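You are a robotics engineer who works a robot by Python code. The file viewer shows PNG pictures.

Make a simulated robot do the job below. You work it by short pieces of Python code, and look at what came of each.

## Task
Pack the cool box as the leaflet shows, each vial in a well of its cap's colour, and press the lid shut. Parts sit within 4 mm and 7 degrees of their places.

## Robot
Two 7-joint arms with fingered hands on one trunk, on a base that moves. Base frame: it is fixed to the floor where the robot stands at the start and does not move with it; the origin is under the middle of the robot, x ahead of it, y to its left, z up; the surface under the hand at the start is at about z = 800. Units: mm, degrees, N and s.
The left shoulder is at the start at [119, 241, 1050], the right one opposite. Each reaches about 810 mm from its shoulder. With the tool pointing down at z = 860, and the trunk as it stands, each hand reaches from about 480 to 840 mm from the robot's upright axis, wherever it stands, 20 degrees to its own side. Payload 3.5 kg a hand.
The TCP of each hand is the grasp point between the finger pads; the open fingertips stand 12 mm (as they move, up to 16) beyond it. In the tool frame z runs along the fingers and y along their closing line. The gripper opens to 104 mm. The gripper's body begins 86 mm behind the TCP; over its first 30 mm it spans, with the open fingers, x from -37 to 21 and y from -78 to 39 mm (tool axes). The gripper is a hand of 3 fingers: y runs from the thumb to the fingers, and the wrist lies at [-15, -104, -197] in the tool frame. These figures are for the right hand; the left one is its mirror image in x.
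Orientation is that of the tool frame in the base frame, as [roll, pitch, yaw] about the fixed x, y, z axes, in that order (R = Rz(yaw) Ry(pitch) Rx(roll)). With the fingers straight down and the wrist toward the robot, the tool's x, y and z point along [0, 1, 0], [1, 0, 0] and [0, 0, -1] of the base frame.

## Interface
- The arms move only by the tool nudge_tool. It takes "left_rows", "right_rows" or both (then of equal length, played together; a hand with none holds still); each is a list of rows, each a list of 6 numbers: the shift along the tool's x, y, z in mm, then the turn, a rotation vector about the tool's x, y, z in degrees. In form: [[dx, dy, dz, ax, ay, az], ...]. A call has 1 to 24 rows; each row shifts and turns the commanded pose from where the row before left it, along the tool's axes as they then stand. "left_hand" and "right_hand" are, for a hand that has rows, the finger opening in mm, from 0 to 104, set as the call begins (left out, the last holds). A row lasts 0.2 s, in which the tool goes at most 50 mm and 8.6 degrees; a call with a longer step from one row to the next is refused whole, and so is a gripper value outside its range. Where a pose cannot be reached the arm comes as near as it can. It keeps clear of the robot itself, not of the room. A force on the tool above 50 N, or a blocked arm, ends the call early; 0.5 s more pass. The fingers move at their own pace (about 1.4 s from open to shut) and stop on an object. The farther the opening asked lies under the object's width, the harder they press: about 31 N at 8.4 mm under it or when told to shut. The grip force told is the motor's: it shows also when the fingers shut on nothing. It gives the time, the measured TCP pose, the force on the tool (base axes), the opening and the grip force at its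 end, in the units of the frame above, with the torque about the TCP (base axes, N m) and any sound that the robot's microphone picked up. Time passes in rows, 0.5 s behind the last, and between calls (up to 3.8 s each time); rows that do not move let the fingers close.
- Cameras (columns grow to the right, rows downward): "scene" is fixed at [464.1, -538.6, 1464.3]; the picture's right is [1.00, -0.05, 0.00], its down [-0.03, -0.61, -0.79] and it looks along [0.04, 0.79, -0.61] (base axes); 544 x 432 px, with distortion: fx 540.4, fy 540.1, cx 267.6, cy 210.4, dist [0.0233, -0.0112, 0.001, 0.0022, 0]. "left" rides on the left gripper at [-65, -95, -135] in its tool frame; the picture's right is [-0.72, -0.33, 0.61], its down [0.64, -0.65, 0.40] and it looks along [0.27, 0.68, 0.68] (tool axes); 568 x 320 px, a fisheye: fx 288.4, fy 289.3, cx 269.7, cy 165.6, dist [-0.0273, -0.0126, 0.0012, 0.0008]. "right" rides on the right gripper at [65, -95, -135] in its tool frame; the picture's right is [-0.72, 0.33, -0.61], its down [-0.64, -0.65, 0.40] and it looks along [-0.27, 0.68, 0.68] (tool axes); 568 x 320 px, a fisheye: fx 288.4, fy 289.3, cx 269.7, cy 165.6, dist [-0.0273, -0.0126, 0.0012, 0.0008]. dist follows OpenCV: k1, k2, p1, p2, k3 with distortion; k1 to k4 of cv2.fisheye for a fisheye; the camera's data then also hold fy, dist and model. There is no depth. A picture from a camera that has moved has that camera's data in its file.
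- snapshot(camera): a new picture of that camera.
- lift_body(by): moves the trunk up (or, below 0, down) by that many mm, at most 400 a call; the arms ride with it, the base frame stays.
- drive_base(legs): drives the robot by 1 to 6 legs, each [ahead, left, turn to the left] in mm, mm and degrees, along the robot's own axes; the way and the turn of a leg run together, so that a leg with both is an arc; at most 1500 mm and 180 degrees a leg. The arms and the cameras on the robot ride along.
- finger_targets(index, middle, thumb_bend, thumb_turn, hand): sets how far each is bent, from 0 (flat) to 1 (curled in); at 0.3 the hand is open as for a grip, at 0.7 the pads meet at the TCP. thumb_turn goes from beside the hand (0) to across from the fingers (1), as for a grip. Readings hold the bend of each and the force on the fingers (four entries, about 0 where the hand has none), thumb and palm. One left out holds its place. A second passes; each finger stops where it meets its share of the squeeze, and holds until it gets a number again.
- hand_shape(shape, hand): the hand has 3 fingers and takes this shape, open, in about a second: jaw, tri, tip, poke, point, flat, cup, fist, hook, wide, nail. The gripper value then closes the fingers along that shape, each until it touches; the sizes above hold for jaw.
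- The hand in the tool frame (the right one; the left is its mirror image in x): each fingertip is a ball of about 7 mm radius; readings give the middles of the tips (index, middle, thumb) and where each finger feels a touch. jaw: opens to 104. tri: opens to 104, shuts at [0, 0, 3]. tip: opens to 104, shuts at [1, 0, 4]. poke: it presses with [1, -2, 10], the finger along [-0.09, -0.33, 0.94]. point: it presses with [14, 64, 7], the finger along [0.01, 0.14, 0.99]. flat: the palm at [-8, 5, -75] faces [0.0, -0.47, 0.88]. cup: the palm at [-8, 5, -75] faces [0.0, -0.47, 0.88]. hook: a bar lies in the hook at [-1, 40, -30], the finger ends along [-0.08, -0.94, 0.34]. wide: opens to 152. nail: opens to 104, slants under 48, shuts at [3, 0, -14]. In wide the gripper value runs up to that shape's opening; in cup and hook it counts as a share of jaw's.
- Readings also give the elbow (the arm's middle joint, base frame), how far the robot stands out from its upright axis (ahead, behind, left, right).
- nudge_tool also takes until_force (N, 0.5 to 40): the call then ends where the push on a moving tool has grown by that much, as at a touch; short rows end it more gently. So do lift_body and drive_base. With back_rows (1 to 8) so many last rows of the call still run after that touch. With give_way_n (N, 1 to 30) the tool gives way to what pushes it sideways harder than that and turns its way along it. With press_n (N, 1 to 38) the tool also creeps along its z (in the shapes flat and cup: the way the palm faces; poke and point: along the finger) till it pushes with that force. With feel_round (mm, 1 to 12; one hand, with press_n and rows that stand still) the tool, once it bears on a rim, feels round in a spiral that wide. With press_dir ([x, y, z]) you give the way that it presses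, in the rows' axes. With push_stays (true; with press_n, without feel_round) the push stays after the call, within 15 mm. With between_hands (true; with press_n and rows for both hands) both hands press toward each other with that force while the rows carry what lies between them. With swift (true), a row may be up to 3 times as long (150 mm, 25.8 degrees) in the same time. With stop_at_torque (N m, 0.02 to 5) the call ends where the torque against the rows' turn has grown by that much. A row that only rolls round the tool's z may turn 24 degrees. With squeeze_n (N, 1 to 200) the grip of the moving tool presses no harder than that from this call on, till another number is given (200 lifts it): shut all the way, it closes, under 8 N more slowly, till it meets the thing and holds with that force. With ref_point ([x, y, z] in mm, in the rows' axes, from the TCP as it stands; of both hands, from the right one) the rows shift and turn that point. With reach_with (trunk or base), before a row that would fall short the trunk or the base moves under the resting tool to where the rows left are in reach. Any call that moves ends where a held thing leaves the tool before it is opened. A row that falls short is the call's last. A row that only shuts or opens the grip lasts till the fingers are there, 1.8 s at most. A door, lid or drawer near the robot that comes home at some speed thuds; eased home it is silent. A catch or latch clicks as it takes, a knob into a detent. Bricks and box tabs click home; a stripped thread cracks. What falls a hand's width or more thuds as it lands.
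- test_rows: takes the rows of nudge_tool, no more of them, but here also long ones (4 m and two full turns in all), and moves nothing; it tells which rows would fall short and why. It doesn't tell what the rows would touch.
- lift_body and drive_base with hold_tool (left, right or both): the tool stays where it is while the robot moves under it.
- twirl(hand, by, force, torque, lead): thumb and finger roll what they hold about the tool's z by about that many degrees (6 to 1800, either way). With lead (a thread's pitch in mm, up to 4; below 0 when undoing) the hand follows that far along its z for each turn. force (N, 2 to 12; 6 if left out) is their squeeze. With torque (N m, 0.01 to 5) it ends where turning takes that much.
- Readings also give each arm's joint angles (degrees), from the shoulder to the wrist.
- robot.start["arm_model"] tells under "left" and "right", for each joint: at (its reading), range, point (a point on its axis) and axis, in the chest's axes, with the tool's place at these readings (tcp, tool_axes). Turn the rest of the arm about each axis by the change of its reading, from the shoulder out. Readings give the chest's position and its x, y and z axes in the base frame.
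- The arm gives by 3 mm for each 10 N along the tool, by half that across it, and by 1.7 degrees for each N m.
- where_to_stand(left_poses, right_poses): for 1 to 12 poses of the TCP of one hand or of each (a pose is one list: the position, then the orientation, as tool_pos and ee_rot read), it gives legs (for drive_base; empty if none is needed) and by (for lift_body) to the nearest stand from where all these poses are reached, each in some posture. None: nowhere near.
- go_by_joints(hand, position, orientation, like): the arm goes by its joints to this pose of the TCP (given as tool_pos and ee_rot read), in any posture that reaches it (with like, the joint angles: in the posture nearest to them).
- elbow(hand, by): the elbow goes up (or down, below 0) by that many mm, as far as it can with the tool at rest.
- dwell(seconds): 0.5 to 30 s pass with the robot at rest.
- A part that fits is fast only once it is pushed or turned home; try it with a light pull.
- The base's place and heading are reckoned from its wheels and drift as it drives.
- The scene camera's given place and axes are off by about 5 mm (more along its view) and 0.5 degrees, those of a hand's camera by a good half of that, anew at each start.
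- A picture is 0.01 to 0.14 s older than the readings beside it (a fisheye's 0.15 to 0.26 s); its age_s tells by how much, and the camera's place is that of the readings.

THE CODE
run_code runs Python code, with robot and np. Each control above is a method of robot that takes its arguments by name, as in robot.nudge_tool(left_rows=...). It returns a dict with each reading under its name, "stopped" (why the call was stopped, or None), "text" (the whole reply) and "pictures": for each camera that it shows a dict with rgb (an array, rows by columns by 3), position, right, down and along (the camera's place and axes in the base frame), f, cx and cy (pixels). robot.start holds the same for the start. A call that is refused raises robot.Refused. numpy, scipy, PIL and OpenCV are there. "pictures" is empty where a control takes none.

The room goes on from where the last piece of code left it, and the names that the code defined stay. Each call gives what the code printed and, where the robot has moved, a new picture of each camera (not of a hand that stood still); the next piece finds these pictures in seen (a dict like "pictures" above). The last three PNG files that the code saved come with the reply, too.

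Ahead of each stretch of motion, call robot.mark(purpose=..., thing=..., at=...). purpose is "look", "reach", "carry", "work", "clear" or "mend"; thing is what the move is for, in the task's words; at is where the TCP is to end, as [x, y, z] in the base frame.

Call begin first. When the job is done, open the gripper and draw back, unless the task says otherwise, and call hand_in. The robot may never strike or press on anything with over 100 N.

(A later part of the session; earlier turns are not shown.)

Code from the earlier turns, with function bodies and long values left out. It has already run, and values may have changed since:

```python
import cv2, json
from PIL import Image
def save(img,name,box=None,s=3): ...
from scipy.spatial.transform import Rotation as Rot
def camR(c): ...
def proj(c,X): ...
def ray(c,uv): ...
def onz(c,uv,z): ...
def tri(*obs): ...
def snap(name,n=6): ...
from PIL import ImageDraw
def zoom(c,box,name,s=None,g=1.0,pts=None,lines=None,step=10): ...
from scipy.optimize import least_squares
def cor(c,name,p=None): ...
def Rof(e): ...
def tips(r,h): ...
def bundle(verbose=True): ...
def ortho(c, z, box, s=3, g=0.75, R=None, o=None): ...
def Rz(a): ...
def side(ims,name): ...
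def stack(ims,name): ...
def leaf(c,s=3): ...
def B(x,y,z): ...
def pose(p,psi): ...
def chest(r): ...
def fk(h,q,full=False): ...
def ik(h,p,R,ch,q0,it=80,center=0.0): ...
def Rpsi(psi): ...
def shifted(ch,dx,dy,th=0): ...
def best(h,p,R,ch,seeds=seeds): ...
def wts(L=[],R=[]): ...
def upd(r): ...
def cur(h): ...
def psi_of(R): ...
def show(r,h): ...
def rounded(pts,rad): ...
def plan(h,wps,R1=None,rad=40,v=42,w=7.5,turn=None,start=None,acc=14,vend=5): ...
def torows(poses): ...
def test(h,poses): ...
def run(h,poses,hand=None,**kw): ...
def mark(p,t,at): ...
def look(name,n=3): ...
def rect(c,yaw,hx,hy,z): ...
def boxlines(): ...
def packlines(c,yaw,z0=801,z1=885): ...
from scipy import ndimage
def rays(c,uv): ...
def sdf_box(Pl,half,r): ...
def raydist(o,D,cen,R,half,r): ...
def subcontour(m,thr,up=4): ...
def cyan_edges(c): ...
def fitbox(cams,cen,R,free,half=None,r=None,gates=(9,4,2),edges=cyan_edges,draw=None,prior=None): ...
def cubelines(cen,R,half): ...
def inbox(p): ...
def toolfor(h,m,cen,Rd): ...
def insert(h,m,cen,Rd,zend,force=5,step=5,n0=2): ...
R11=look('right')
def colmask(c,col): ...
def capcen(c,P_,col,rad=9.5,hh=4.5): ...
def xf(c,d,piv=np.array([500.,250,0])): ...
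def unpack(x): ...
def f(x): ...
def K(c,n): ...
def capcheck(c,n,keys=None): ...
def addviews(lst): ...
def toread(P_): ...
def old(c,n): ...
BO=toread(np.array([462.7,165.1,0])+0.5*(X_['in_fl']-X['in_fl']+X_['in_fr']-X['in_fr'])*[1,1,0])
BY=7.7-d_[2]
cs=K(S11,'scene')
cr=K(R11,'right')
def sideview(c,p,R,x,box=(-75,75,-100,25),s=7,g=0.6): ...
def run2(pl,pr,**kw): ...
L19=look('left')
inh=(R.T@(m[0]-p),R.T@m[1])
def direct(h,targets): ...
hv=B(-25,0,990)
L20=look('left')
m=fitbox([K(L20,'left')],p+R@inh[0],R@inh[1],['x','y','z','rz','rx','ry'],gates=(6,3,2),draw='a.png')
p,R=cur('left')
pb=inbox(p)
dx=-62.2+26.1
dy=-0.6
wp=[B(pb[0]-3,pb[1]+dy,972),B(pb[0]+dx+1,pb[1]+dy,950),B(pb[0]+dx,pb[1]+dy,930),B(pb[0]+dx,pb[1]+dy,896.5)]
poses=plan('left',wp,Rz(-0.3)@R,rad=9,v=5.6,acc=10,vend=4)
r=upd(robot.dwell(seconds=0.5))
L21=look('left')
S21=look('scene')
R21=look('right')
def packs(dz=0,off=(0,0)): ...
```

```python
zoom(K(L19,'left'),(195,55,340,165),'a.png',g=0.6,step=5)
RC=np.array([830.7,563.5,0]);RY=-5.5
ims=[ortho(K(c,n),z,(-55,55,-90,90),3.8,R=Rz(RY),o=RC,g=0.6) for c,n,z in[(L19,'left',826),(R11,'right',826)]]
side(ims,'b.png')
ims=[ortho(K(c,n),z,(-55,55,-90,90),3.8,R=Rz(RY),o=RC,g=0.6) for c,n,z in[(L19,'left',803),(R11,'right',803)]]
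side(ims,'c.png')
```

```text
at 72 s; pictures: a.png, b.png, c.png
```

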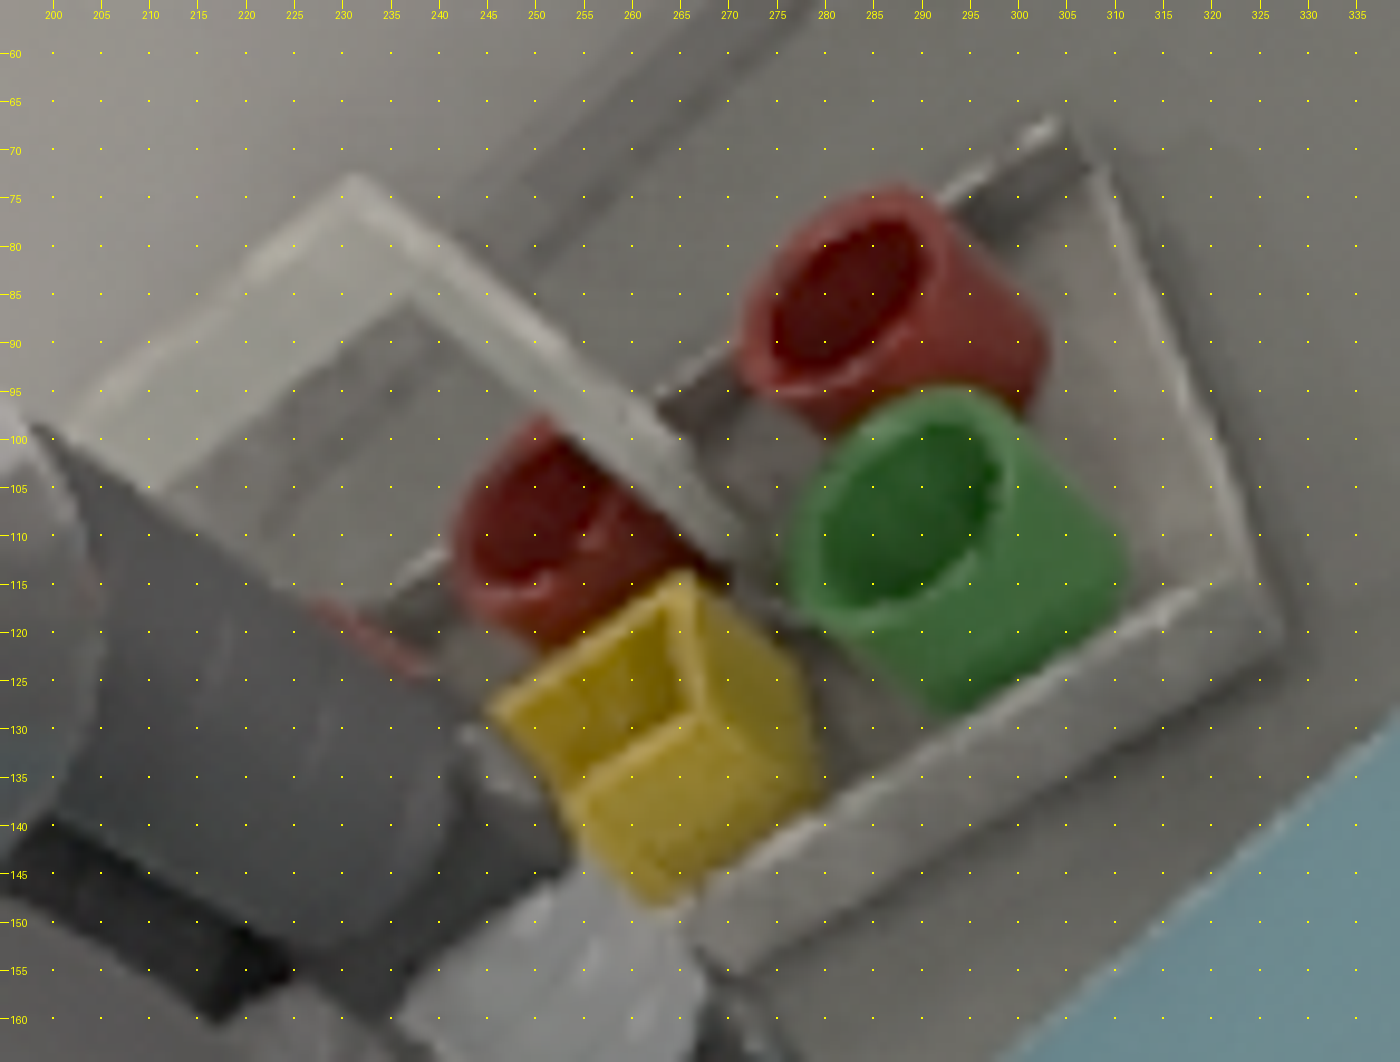

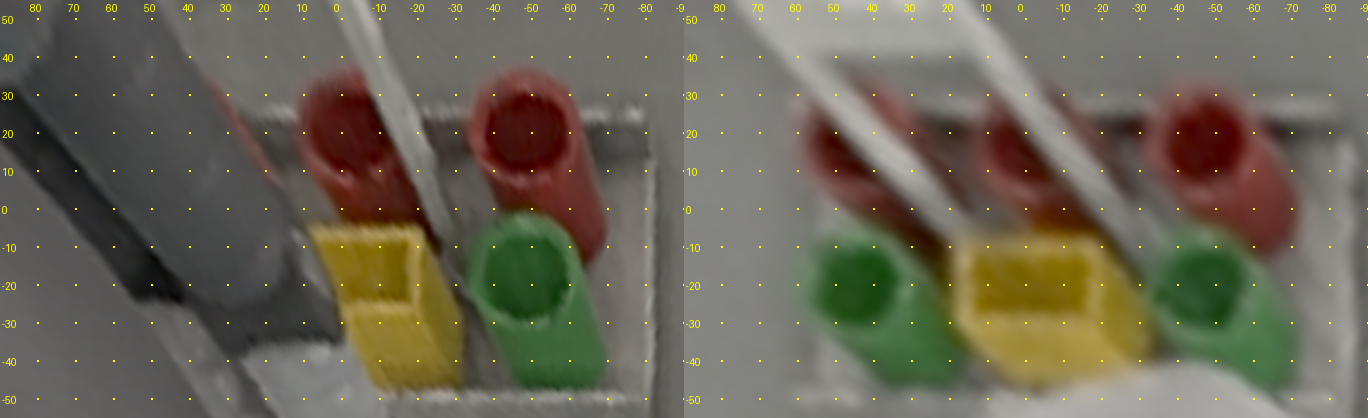

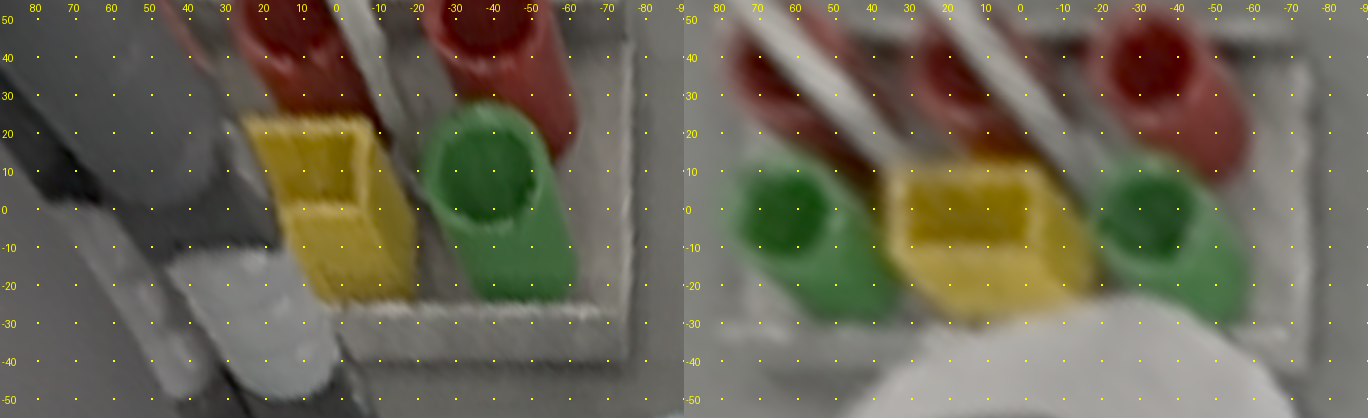

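```python
cl=K(L19,'left')
def inr(p): return Rz(RY).T@(np.array(p)-RC)
for k,o in [('Gnear',[(cl,(288.3,107.3)),(cr,(116.2,56.7)),(cs,(394,139.3))]),('Rnear',[(cl,(282.3,84.8)),(cr,(129.3,50.3))]),('hnear',[(cl,(231.5,74)),(cr,(126,27)),(cs,(405,111))]),('corner',[(cl,(327.3,121.3)),(cr,(113.5,77)),(cs,(384.8,154.5))]),('Ycorner',[(cl,(266,113.7)),(cr,(113.3,46.5))]),('wall end far',[(cl,(303,67.5)),(cr,(141.5,58.5))])]:
    P_,e=tri(*o);print(k,P_,inr(P_),e)
def planeview(c,o,a1,a2,box,s=8,g=0.6):
    u0,u1,v0,v1=box;us=np.arange(u0,u1,1/s);vs=np.arange(v1,v0,-1/s);UU,VV=np.meshgrid(us,vs)
    Pw=o+UU.reshape(-1,1)*a1+VV.reshape(-1,1)*a2
    uv=proj(c,Pw).reshape(UU.shape+(2,)).astype(np.float32)
    im=Image.fromarray(cv2.remap((255*(c['rgb']/255.)**g).astype(np.uint8),uv[...,0],uv[...,1],cv2.INTER_CUBIC));d=ImageDraw.Draw(im)
    for u in range(u0,u1,10):
        d.text(((u-u0)*s-6,2),str(u),fill=(255,255,0))
        for v in range(v0,v1,10): d.rectangle([(u-u0)*s-1,(v1-v)*s-1,(u-u0)*s+1,(v1-v)*s+1],fill=(255,255,0))
    for v in range(v0,v1,10): d.text((2,(v1-v)*s-5),str(v),fill=(255,255,0))
    return im
side([planeview(c,RC+Rz(RY)@[-2,0,0],Rz(RY)@[0,-1,0],np.array([0,0,1.]),(-40,40,800,900),s=8) for c in(cl,cr)],'a.png')
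```

```text
Gnear [806.4 518.  827.3] [-19.8 -47.6 827.3] [array([-0.7,  1.4]), array([0.9, 0.1]), array([-0.3, -0.1])]
Rnear [834.7 511.  835. ] [  9.  -51.8 835. ] [array([-0.8, -0.1]), array([0. , 0.4])]
hnear [826.2 536.1 887.7] [ -1.8 -27.7 887.7] [array([-1.2,  0.5]), array([0.6, 0. ]), array([-0.3,  0.3])]
corner [783.6 493.9 802.2] [-40.2 -73.8 802.2] [array([-0.,  1.]), array([ 0.6, -0.2]), array([-0.2, -0. ])]
Ycorner [810.6 539.1 836.7] [-17.7 -26.2 836.7] [array([-1.1, -0. ]), array([0.1, 0.5])]
wall end far [853.1 483.9 822.9] [ 29.9 -77.1 822.9] [array([-0.2, -0. ]), array([-0. ,  0.1])]
at 72 s; pictures: a.png
```

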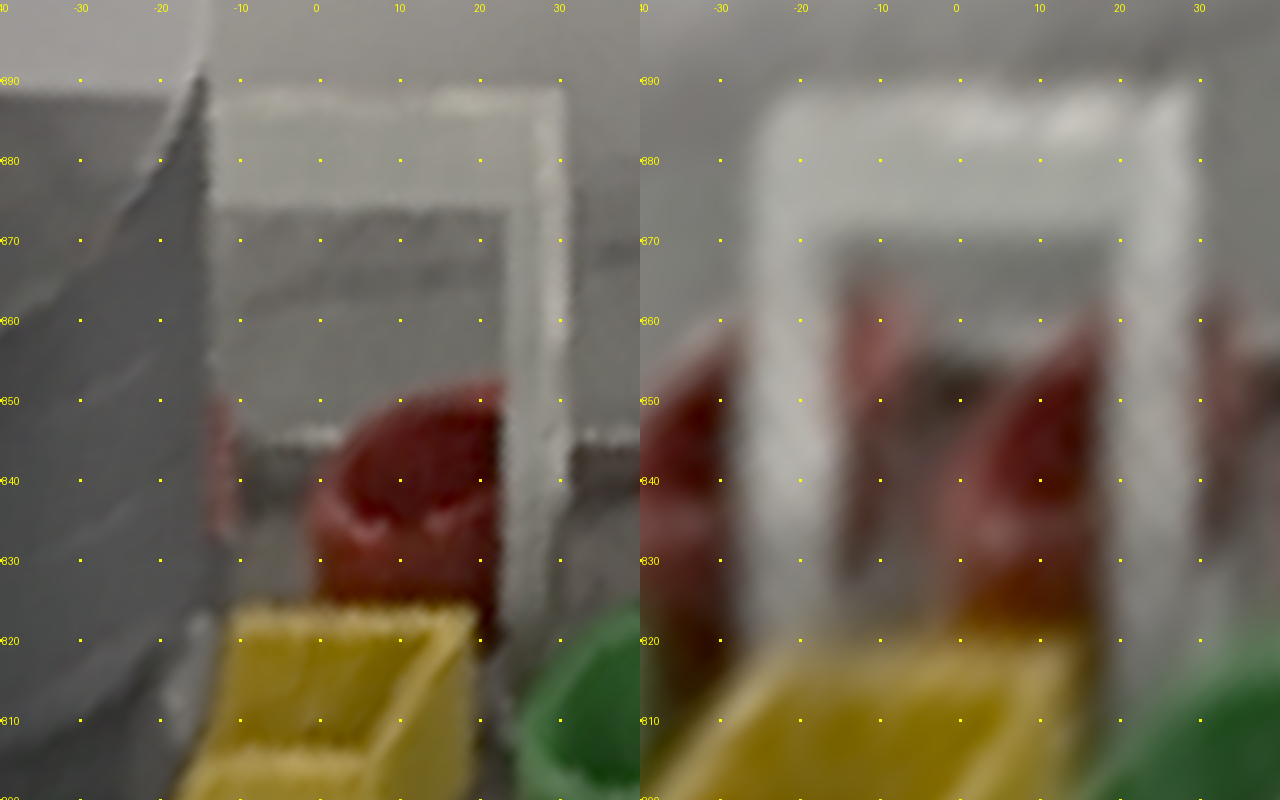

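```python
RC=RC+Rz(RY)@np.array([0,-2.5,0])
g=np.r_[RC[:2],883.5]
p,R=cur('left')
mark('reach','vial rack',g)
poses=plan('left',[p+[25,25,25],[700,490,955],g+[0,0,50],g],Rpsi(RY),rad=[0,20,120,35],v=44,acc=11,vend=3,turn=(1,3))
test('left',poses)
r=run('left',torows(poses)+[[0]*6]*3,hand=30)
L22=look('left');S22=look('scene');p,R=cur('left')
def racklines(cen,Rr):
    # cen: middle of the underside
    T_=lambda v:cen+Rr@np.array(v,float);L=[]
    for z in(0,):
        q=[T_([a*39,b*71,z]) for a,b in[(1,1),(1,-1),(-1,-1),(-1,1)]];L+=[(q[i],q[(i+1)%4]) for i in range(4)]
    for x in(-39,39): L.append((T_([x,-71,14]),T_([x,71,14])))
    for x,y in[(18.5,45.4),(18.5,0),(18.5,-45.4),(-18.5,45.4),(-18.5,-45.4)]:
        q=[T_([x+13*np.cos(a),y+13*np.sin(a),27]) for a in np.linspace(0,2*np.pi,17)];L+=list(zip(q[:-1],q[1:]))
    q=[T_([-18.5+a*9,b*18,27]) for a,b in[(1,1),(1,-1),(-1,-1),(-1,1)]];L+=[(q[i],q[(i+1)%4]) for i in range(4)]
    q=[T_([-2.5,-25,3]),T_([-2.5,-25,85]),T_([-2.5,25,85]),T_([-2.5,25,3])];L+=list(zip(q[:-1],q[1:]))
    return L
zoom(K(L22,'left'),(230,140,430,320),'a.png',g=0.6,lines=racklines(np.r_[RC[:2],801],Rz(RY)),pts=tips(r,'left'))
zoom(K(S22,'scene'),(350,60,440,165),'b.png',g=0.7,lines=racklines(np.r_[RC[:2],801],Rz(RY)),pts=tips(r,'left'))
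```

```text
19 rows: every row is in reach
left fingertips at the last pose, as now bent (base frame): [[848.0, 553.0, 879.0], [849.0, 570.0, 879.0], [811.0, 562.0, 880.0]]
t=76.6 stop=None left p=[829.3 560.7 881.8] psi=-5.3 rot=[-180.0, -0.1, 84.7] F=[0.4, 0.0, -0.4] T=[0.0, -0.01, 0.01] w=29.9 gf=0.0
   tips [[-5.2, 21.8, 4.3], [11.3, 22.1, 4.2], [-0.3, -22.6, 2.9]] ff [0.0, 0.0, 0.0, 0.0, 0.0, 0.1] q [110.7, 28.6, -95.8, 36.9, 93.4, -54.2, 3.2] elbow [447.8, 598.6, 1072.8] chest [150.9, 234.8, 1057.2] base [53.5, 232.3, 0.2]
   >> left joints allow a turn about the tool's z of: [10.0, -50.0]
at 77 s; pictures: scene, left, a.png, b.png
```

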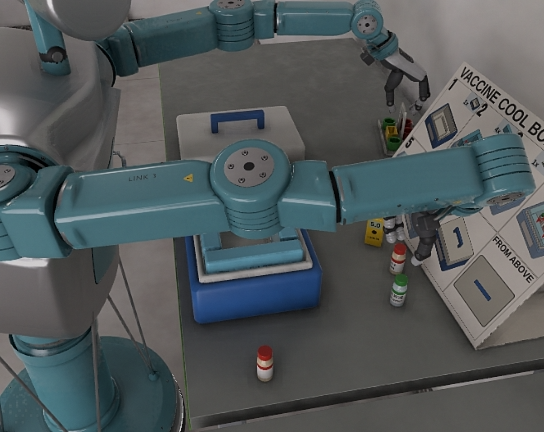

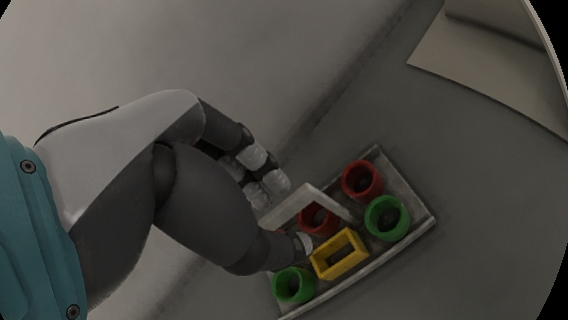

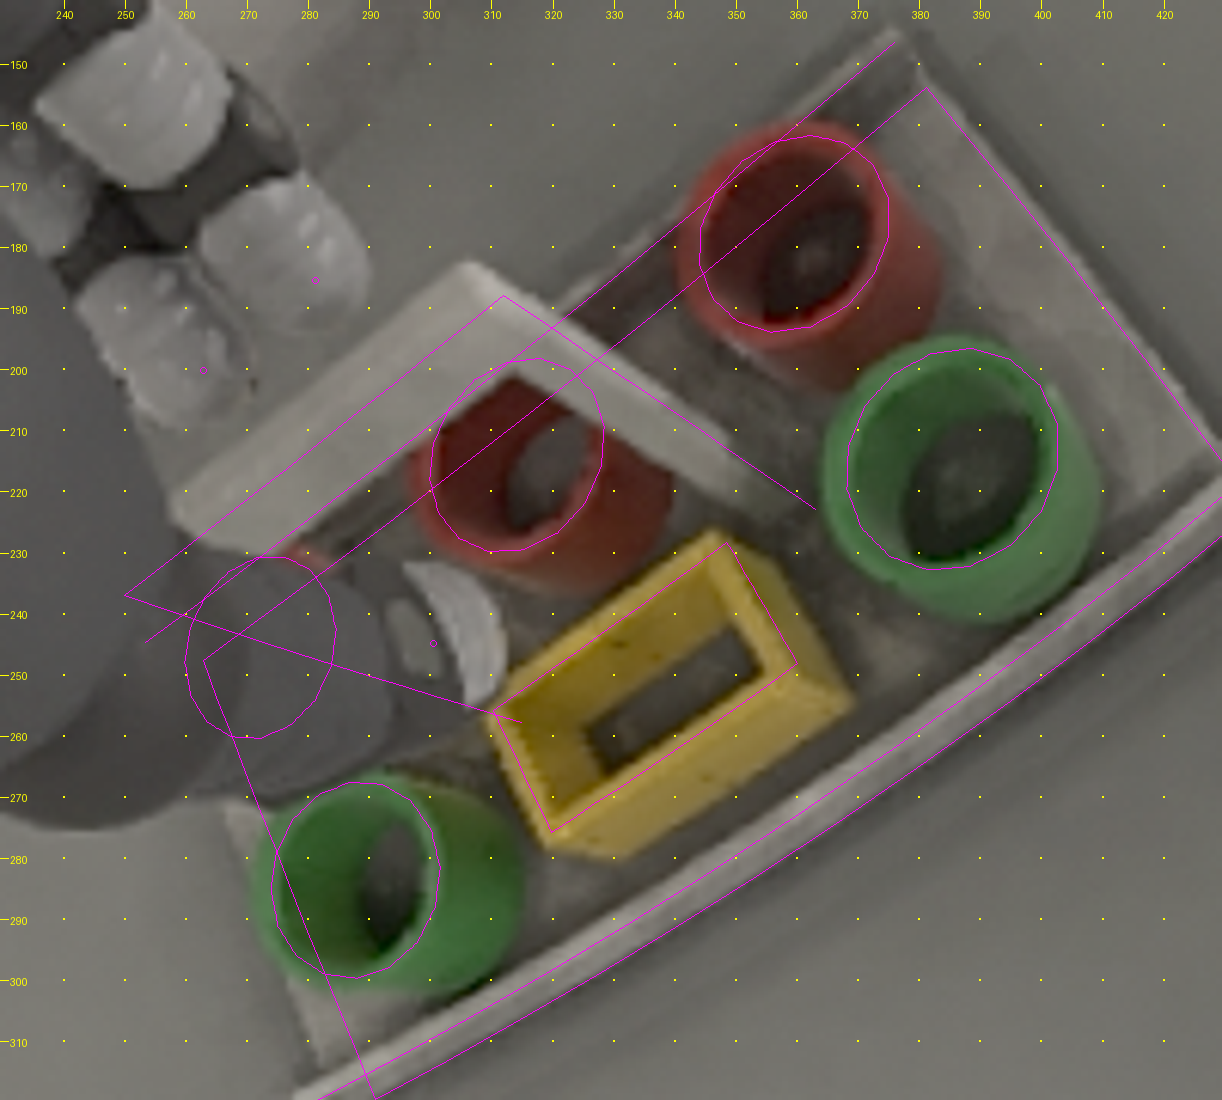

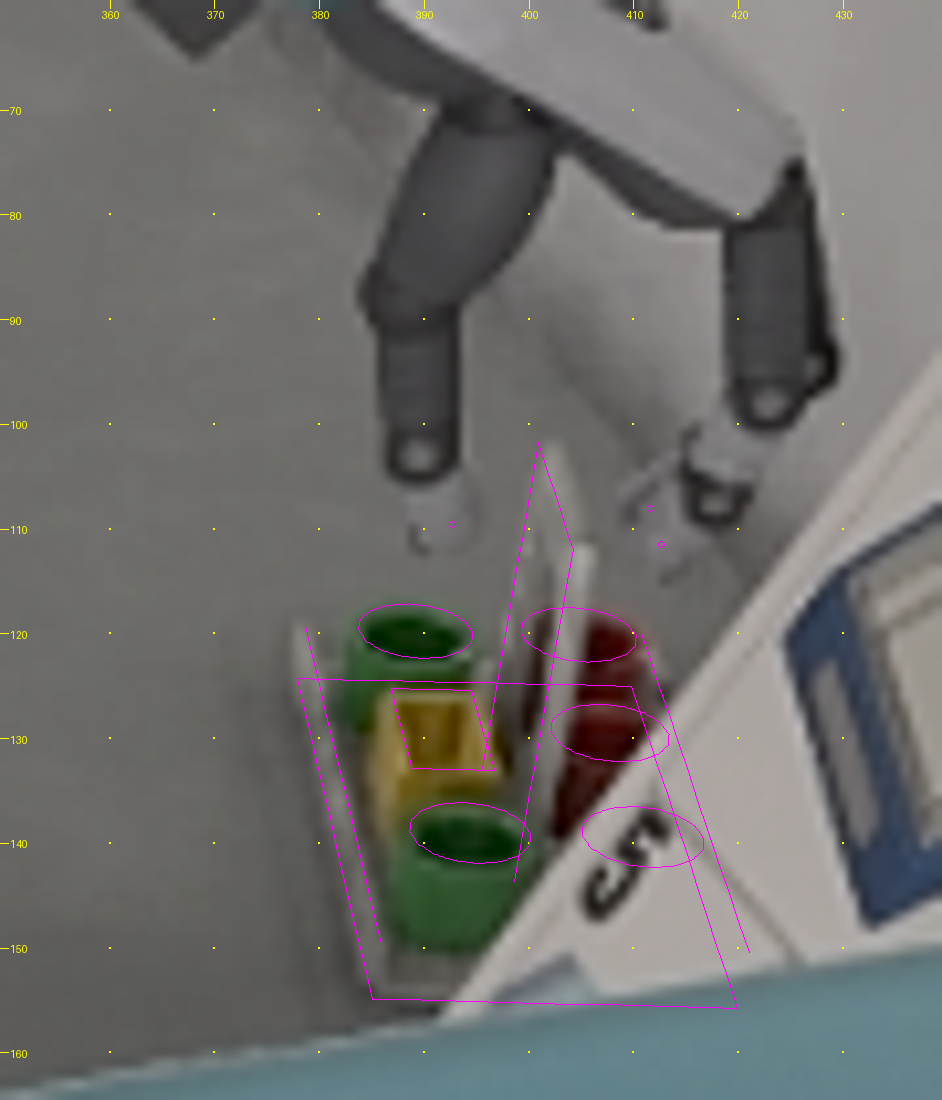

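```python
ortho(K(L22,'left'),828,(-50,50,-85,85),7,R=Rz(RY),o=RC,g=0.55).save('a.png')
print(inr(K(L22,'left')['position']))
r=run('left',[[0,1.0,-1.2,0,0,0],[0]*6,[0]*6,[0]*6,[0]*6],hand=0)
print(r.get('left_touch'))
L23=look('left');p,R=cur('left')
zoom(K(L23,'left'),(230,140,450,320),'b.png',g=0.6,lines=racklines(np.r_[RC[:2],801],Rz(RY)),pts=tips(r,'left'))
```

```text
[ -95.7  -60.3 1015.2]
t=78.1 stop=None left p=[830.7 561.6 885.3] psi=-5.3 rot=[179.9, -0.1, 84.7] F=[0.5, 0.1, 1.6] T=[-0.01, 0.01, -0.03] w=0.0 gf=21.3
   tips [[-6.1, 7.9, 6.0], [10.5, 7.2, 5.2], [0.2, -10.1, 3.9]] ff [1.2, 1.8, 0.0, 0.1, 2.6, 0.0] q [110.8, 28.2, -95.6, 36.0, 93.6, -54.3, 2.6] elbow [444.6, 595.5, 1070.9] chest [150.8, 234.8, 1057.2] base [53.5, 232.3, 0.2]
   >> left joints allow a turn about the tool's z of: [10.0, -50.0]
[[-5.8, 1.3, 2.7], [10.9, 1.5, 4.8], [-0.5, -3.9, 4.3]]
at 78 s; pictures: scene, left, a.png, b.png
```

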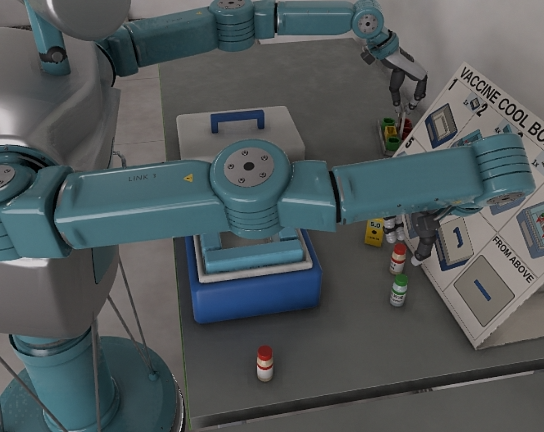

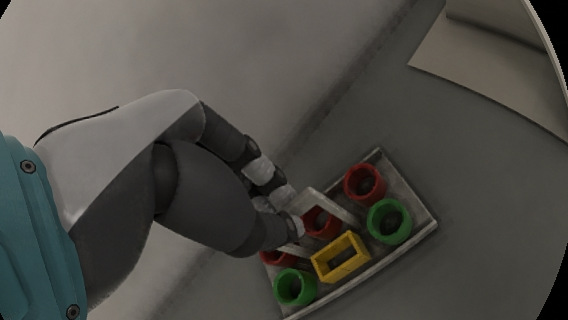

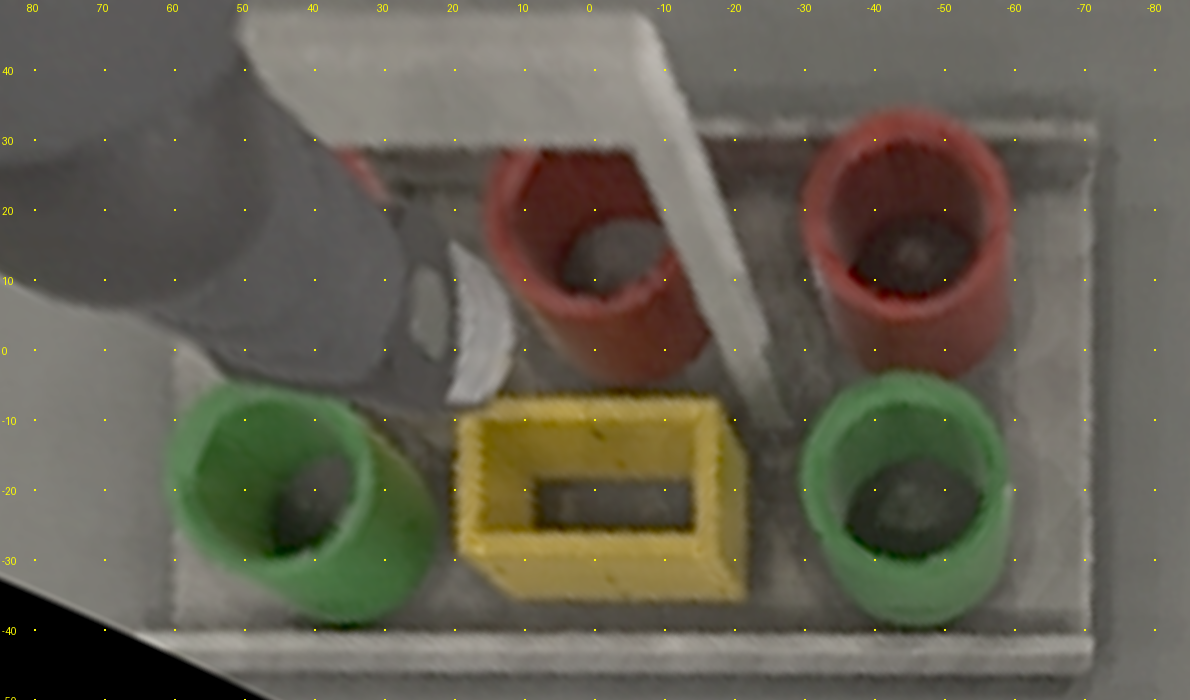

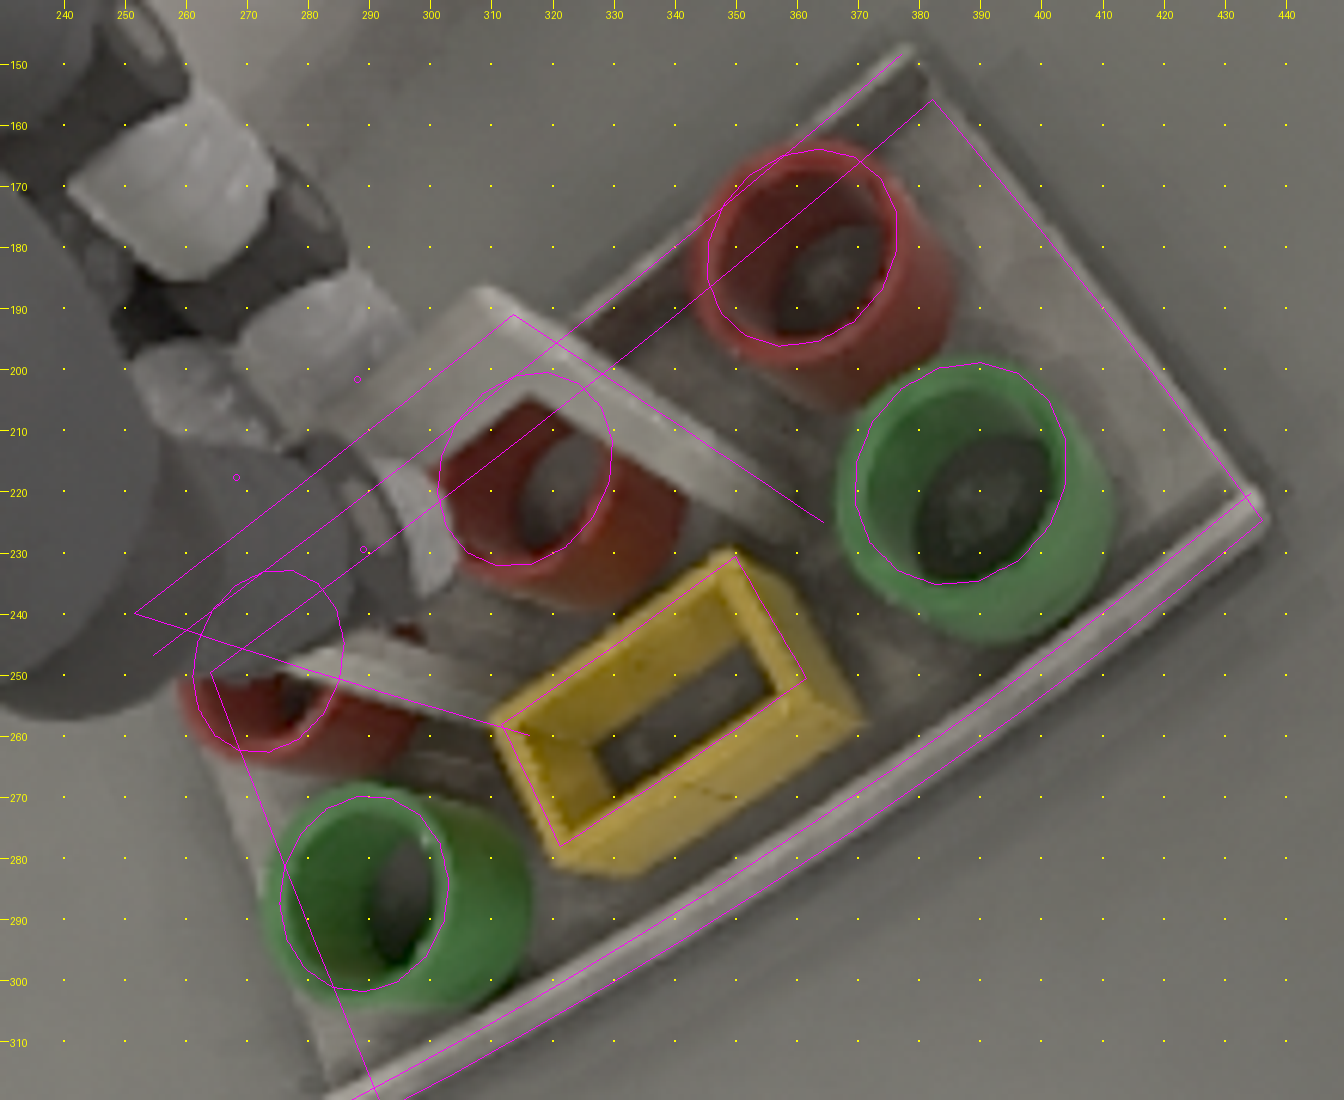

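```python
r=run('left',[[0]*6],hand=0)
print(r.get('left_touch'),r['left_bend'])
```

```text
t=78.6 stop=None left p=[831.7 560.7 884.1] psi=-5.3 rot=[-180.0, 0.0, 84.7] F=[0.5, -0.7, -0.1] T=[-0.06, 0.0, 0.03] w=2.2 gf=30.7
   tips [[-6.1, 6.9, 2.9], [11.3, 8.1, 3.0], [-0.6, -7.4, 1.5]] ff [19.4, 8.6, 0.0, 0.0, 28.1, 0.1] q [110.7, 28.2, -95.7, 36.1, 93.6, -54.3, 2.7] elbow [444.6, 595.5, 1070.9] chest [150.8, 234.8, 1057.2] base [53.5, 232.3, 0.2]
   >> left joints allow a turn about the tool's z of: [10.0, -50.0]
[[-6.1, 3.0, 2.5], [11.1, 3.5, 3.6], [0.3, -3.2, 2.2]] [0.7, 0.7, 0.69, 1.0]
at 79 s; pictures: scene
```

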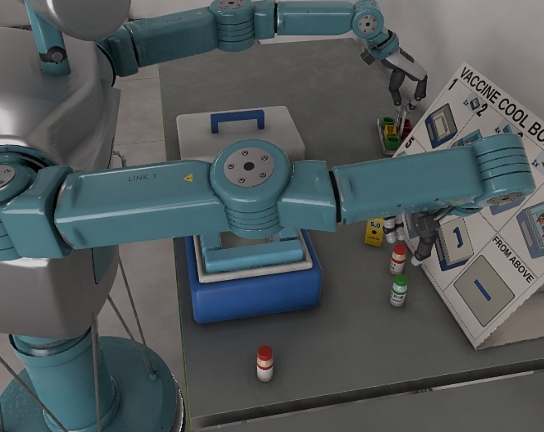

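```python
def gold(fn,ol,Dl,ext):
    t0=-(Dl@ol);lo=t0-ext;hi=t0+ext
    for _ in range(22):
        m1=lo+(hi-lo)*0.382;m2=lo+(hi-lo)*0.618
        k=fn(ol+m1[:,None]*Dl)<fn(ol+m2[:,None]*Dl);hi=np.where(k,m2,hi);lo=np.where(k,lo,m1)
    return fn(ol+lo[:,None]*Dl)
def sdf_cyl(Pl,rad,hh,r=0.7):
    q=np.stack([np.hypot(Pl[:,0],Pl[:,1])-(rad-r),np.abs(Pl[:,2])-(hh-r)],1)
    return np.linalg.norm(np.maximum(q,0),axis=1)+np.minimum(q.max(1),0)-r
def col_edges(c,col,floor=0.1):
    m=colmask(c,col)
    if col=='Y': 
        im=c['rgb'].astype(float);m=np.where(im[...,1]>0.62*im[...,0],m,0);m=np.where(im[...,0]>0.9*im[...,1],m,0)
    mx=ndimage.maximum_filter(m,5);mn=ndimage.minimum_filter(m,5);lo={'R':0.16,'G':0.08,'Y':0.22}[col]
    m2=m-np.maximum(0.5*(mx+np.maximum(mn,0)),lo);m2=np.where(mn>lo*1.2,0.05,m2)
    try: return subcontour(m2,0)
    except ValueError: return np.zeros((0,2))
WX,WY,WR,WH=18.6,45.0,14.7,27.
WELLS={'R':[(WX,WY),(WX,0),(WX,-WY)],'G':[(-WX,WY),(-WX,-WY)],'Y':[(-WX,0)]}
def rackdist(o,D,cen,R,col):
    ol=R.T@(o-cen);Dl=D@R;ds=[]
    for x,y in WELLS[col]:
        c0=np.array([x,y,(WH+3)/2])
        fn=(lambda P_:sdf_box(P_,[11.5,19,(WH-3)/2],0.7)) if col=='Y' else (lambda P_:sdf_cyl(P_,WR,(WH-3)/2))
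        ds.append(gold(fn,ol-c0,Dl,30))
    return np.min(ds,0)
def fitgen(cams,cen,R,free,dist,cols,gates=(5,2.5,1.5),prior=None,lines=None,draw=None,edges=col_edges,margin=15):
    E=[(c,col,edges(c,col)) for c in cams for col in cols];E=[(c,col,e,rays(c,e)) for c,col,e in E if len(e)]
    x=np.zeros(6);names=['x','y','z','rx','ry','rz'];ix=[names.index(f) for f in free]
    model=lambda x:(cen+R@x[:3],R@Rot.from_rotvec(np.radians(x[3:])).as_matrix())
    for gt in gates:
        m=model(x);sel=[np.abs(dist(c['position'],d,*m,col))<gt for c,col,e,d in E]
        def f(v):
            y=x.copy();y[ix]=v;m=model(y)
            r=[dist(c['position'],d[s],*m,col)*250/np.linalg.norm(c['position']-cen)*c['f']/288 for (c,col,e,d),s in zip(E,sel) if s.any()]
            if prior: r.append(prior(*m))
            return np.concatenate(r+[v*0.05])
        s=least_squares(f,x[ix],loss='soft_l1' if gt>3 else 'cauchy',f_scale=0.5,jac=lambda v:np.stack([(f(v+0.05*e)-f(v-0.05*e))/0.1 for e in np.eye(len(v))],1))
        x[ix]=s.x
    m=model(x);print('fit',m[0],'rpy',Rot.from_matrix(m[1]).as_euler('xyz',degrees=True),'n',[int(s.sum()) for s in sel],'med',np.median(np.abs(f(x[ix]))).round(2))
    if draw:
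        ims=[]
        for c in cams:
            ln=lines(*m);q=proj(c,np.array([l[0] for l in ln]));H,W=c['rgb'].shape[:2]
            box=(int(max(0,q[:,0].min()-margin)),int(max(0,q[:,1].min()-margin)),int(min(W,q[:,0].max()+margin)),int(min(H,q[:,1].max()+margin)))
            if box[2]-box[0]<5 or box[3]-box[1]<5: continue
            sc=min(1400/len(cams)/(box[2]-box[0]),900/(box[3]-box[1]))
            im=zoom(c,box,'/tmp/t.png',s=sc,g=0.6,lines=ln,step=20);d=ImageDraw.Draw(im)
            for (c2,col,e,_),s in zip(E,sel):
                if c2 is c:
                    for p in e[s]:
                        X_,Y_=(p[0]-box[0]+.5)*sc,(p[1]-box[1]+.5)*sc;d.ellipse([X_-1,Y_-1,X_+1,Y_+1],fill=(0,255,255))
            ims.append(im)
        side(ims,draw)
    return m
_zoom=zoom
def zoom(c,box,name,**k):
    if name=='/tmp/t.png':
        import io;b=io.BytesIO();b.name='x.png';return _zoom(c,box,b,**k)
    return _zoom(c,box,name,**k)
mR0=fitgen([K(L22,'left')],np.r_[RC[:2],801],Rz(RY),['x','y','z','rz'],rackdist,'RGY')
L24=look('left');p,R=cur('left')
def barprior(cen,Rr):
    p,R=cur('left');q=R.T@(cen+Rr@[0,0,80]-p);return np.array([(q[1]-0.0)/0.4])
mR=fitgen([K(L24,'left')],mR0[0],mR0[1],['x','y','z','rz','rx','ry'],rackdist,'RGY',lines=racklines,draw='a.png',prior=barprior)
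print(R.T@(mR[0]-p))
```

```text
fit [831.3 561.8 803. ] rpy [ 0.   0.  -5.8] n [93, 114, 77] med 0.25
fit [829.6 562.2 803.5] rpy [ 0.3 -1.1 -7. ] n [115, 120, 86] med 0.26
[ 1.3 -2.2 80.6]
at 79 s; pictures: a.png
```

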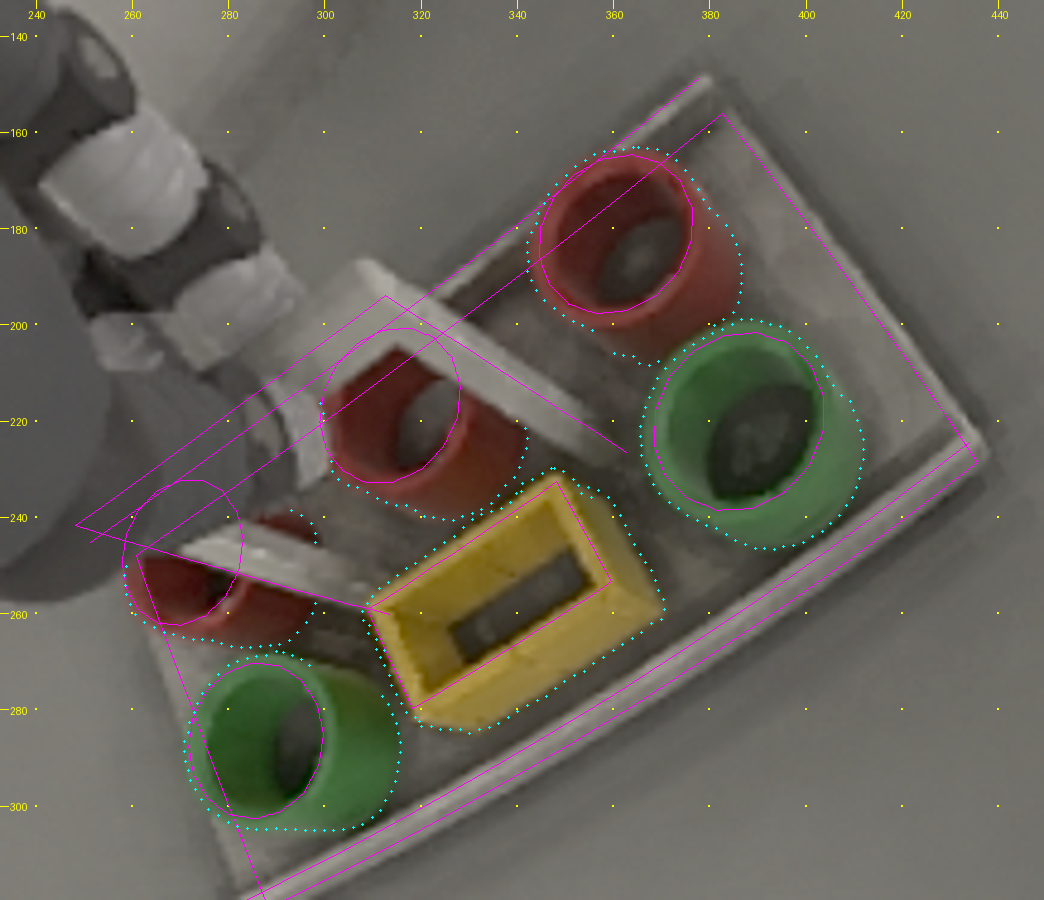

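```python
inhR=(R.T@(mR[0]-p),R.T@mR[1])
pt,Rt=toolfor('left',mR,B(-1.5,-1,921),Rz(BY))
print(pt,Rot.from_matrix(Rt).as_euler('xyz',degrees=True))
mark('carry','vial rack',pt-[0,0,96])
poses=plan('left',[p+[-5,0,55],[700,515,985],pt+[30,40,4],pt],Rt,rad=[0,35,90,30],v=38,acc=9,turn=(1,3),vend=3)
test('left',poses)
r=run('left',torows(poses)+[[0]*6]*3)
L25=look('left');p,R=cur('left')
mR=fitgen([K(L25,'left')],p+R@inhR[0],R@inhR[1],['x','y','z','rz','rx','ry'],rackdist,'RGY',lines=racklines,draw='a.png',prior=barprior)
print(R.T@(mR[0]-p),inbox(mR[0]),Rot.from_matrix(Rz(BY).T@mR[1]).as_euler('xyz',degrees=True))
ortho(K(L25,'left'),888,(-105,105,-140,140),4,R=Rz(BY),o=BO).save('b.png');print(inbox(K(L25,'left')['position']))
capcheck(L25,'left')
```

```text
[ 464.3  162.1 1001.5] [-178.9    0.3   99.6]
21 rows: every row is in reach
left fingertips at the last pose, as now bent (base frame): [[470.0, 159.0, 999.0], [468.0, 175.0, 999.0], [454.0, 162.0, 1000.0]]
t=83.4 stop=None left p=[ 462.4  163.8 1001.9] psi=9.4 rot=[-178.8, 0.8, 99.4] F=[-0.7, 0.8, -1.1] T=[0.0, 0.03, 0.02] w=1.8 gf=31.2
   tips [[-5.8, 5.6, 3.0], [10.7, 7.1, 2.9], [-0.6, -7.4, 1.5]] ff [18.8, 9.3, 0.0, 0.1, 27.8, 0.0] q [146.0, -1.8, -91.4, 106.5, 95.3, -91.7, 116.0] elbow [402.0, 435.7, 1244.9] chest [150.8, 234.8, 1057.4] base [53.5, 232.3, 0.2]
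   >> left joints allow a turn about the tool's z of: [210.0, -80.0]
fit [457.  160.9 923.7] rpy [-1.5  1.1  8.8] n [116, 122, 87] med 0.29
[-0.8 -4.1 78.4] [ -5.1  -1.9 923.7] [-1.5  1.1  0.8]
[ -90.1  -61.8 1137.3]
left R2 0.99 px [ 1.2 -0.9] mm [ 0.1 -2.4  0. ]
left R3 1.02 px [ 1.7 -0.9] mm [-0.4 -2.8  0. ]
left G2 1.01 px [ 1.4 -1. ] mm [ 0.2 -2.7  0. ]
at 83 s; pictures: scene, left, a.png, b.png
```

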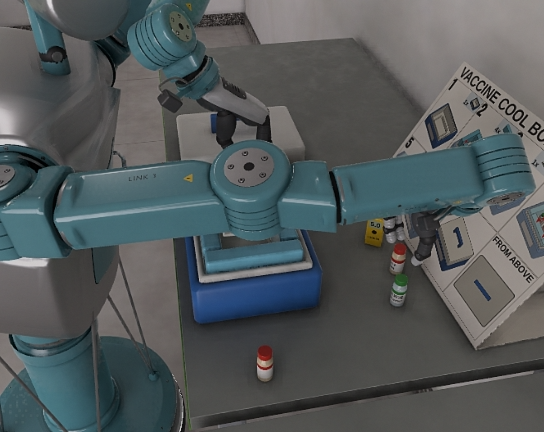

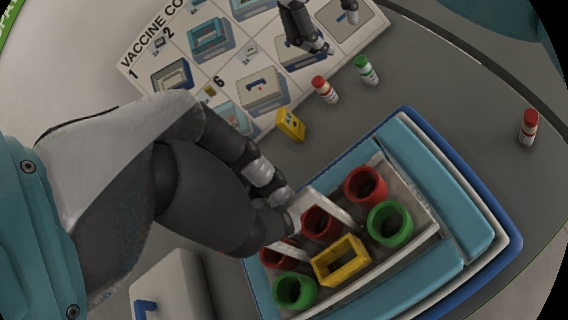

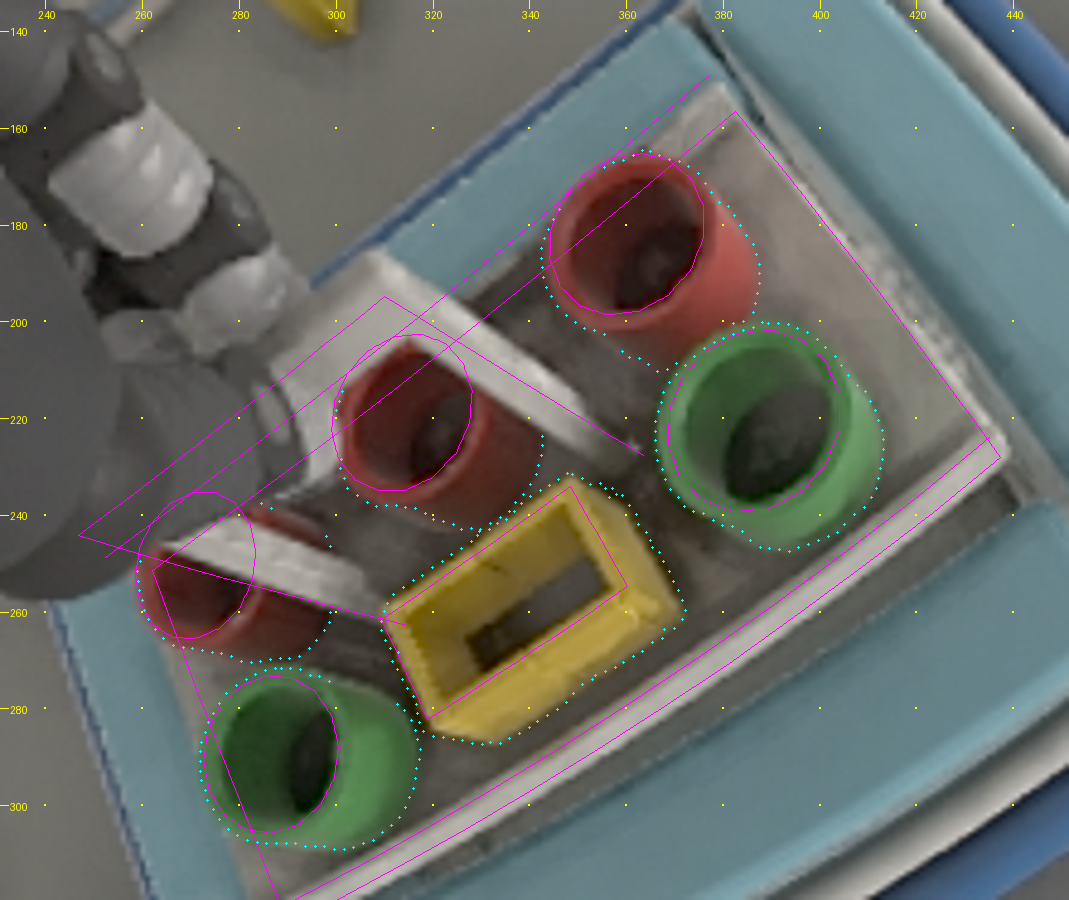

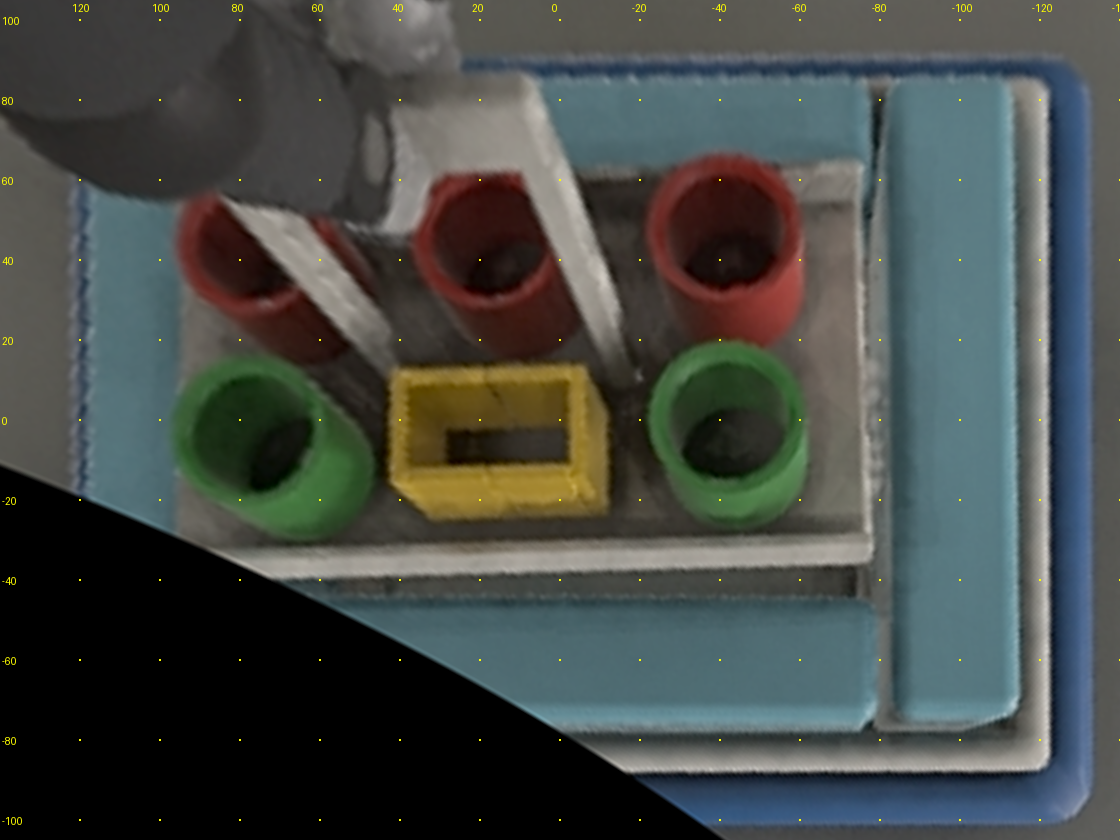

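```python
mm=(mR[0],Rz(BY)@Rot.from_euler('xyz',[-1.2,1.1,0.9],degrees=True).as_matrix())
pt,Rt=toolfor('left',mm,B(-1.0,-1.8,915),Rz(BY))
p,R=cur('left')
poses=plan('left',[pt,pt-[0,0,60]],Rt,rad=4,v=12,acc=5,turn=(0,1),vend=3,w=1.0)
r=run('left',torows(poses)+[[0]*6]*2)
L26=look('left');p,R=cur('left')
mR=fitgen([K(L26,'left')],p+R@inhR[0],R@inhR[1],['x','y','z','rz','rx','ry'],rackdist,'RGY',prior=barprior)
print(R.T@(mR[0]-p),inbox(mR[0]),Rot.from_matrix(Rz(BY).T@mR[1]).as_euler('xyz',degrees=True))
ortho(K(L26,'left'),848,(-65,65,-100,100),6.5,R=Rz(BY),o=BO,g=0.55).save('a.png');print(inbox(K(L26,'left')['position']))
ortho(K(L26,'left'),888,(-105,105,-140,140),4,R=Rz(BY),o=BO).save('b.png')
```

```text
t=85.7 stop=None left p=[465.1 163.7 934.2] psi=8.6 rot=[-179.9, -0.8, 98.6] F=[0.2, -0.6, -1.3] T=[-0.03, -0.03, -0.01] w=1.8 gf=31.0
   tips [[-5.8, 5.6, 3.0], [10.7, 7.1, 2.9], [-0.6, -7.4, 1.5]] ff [18.6, 9.1, 0.0, 0.0, 27.8, 0.1] q [135.9, -4.8, -94.8, 110.8, 84.7, -93.5, 122.2] elbow [428.9, 423.5, 1197.6] chest [150.9, 234.8, 1057.0] base [53.5, 232.3, 0.2]
   >> left joints allow a turn about the tool's z of: [230.0, -30.0]
fit [461.6 165.2 852.9] rpy [3.  2.3 9.3] n [97, 127, 100] med 0.41
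[ 0.9 -3.1 81.3] [  0.    1.7 852.9] [3.  2.3 1.3]
[ -89.3  -64.5 1064.4]
at 86 s; pictures: scene, left, a.png, b.png
```

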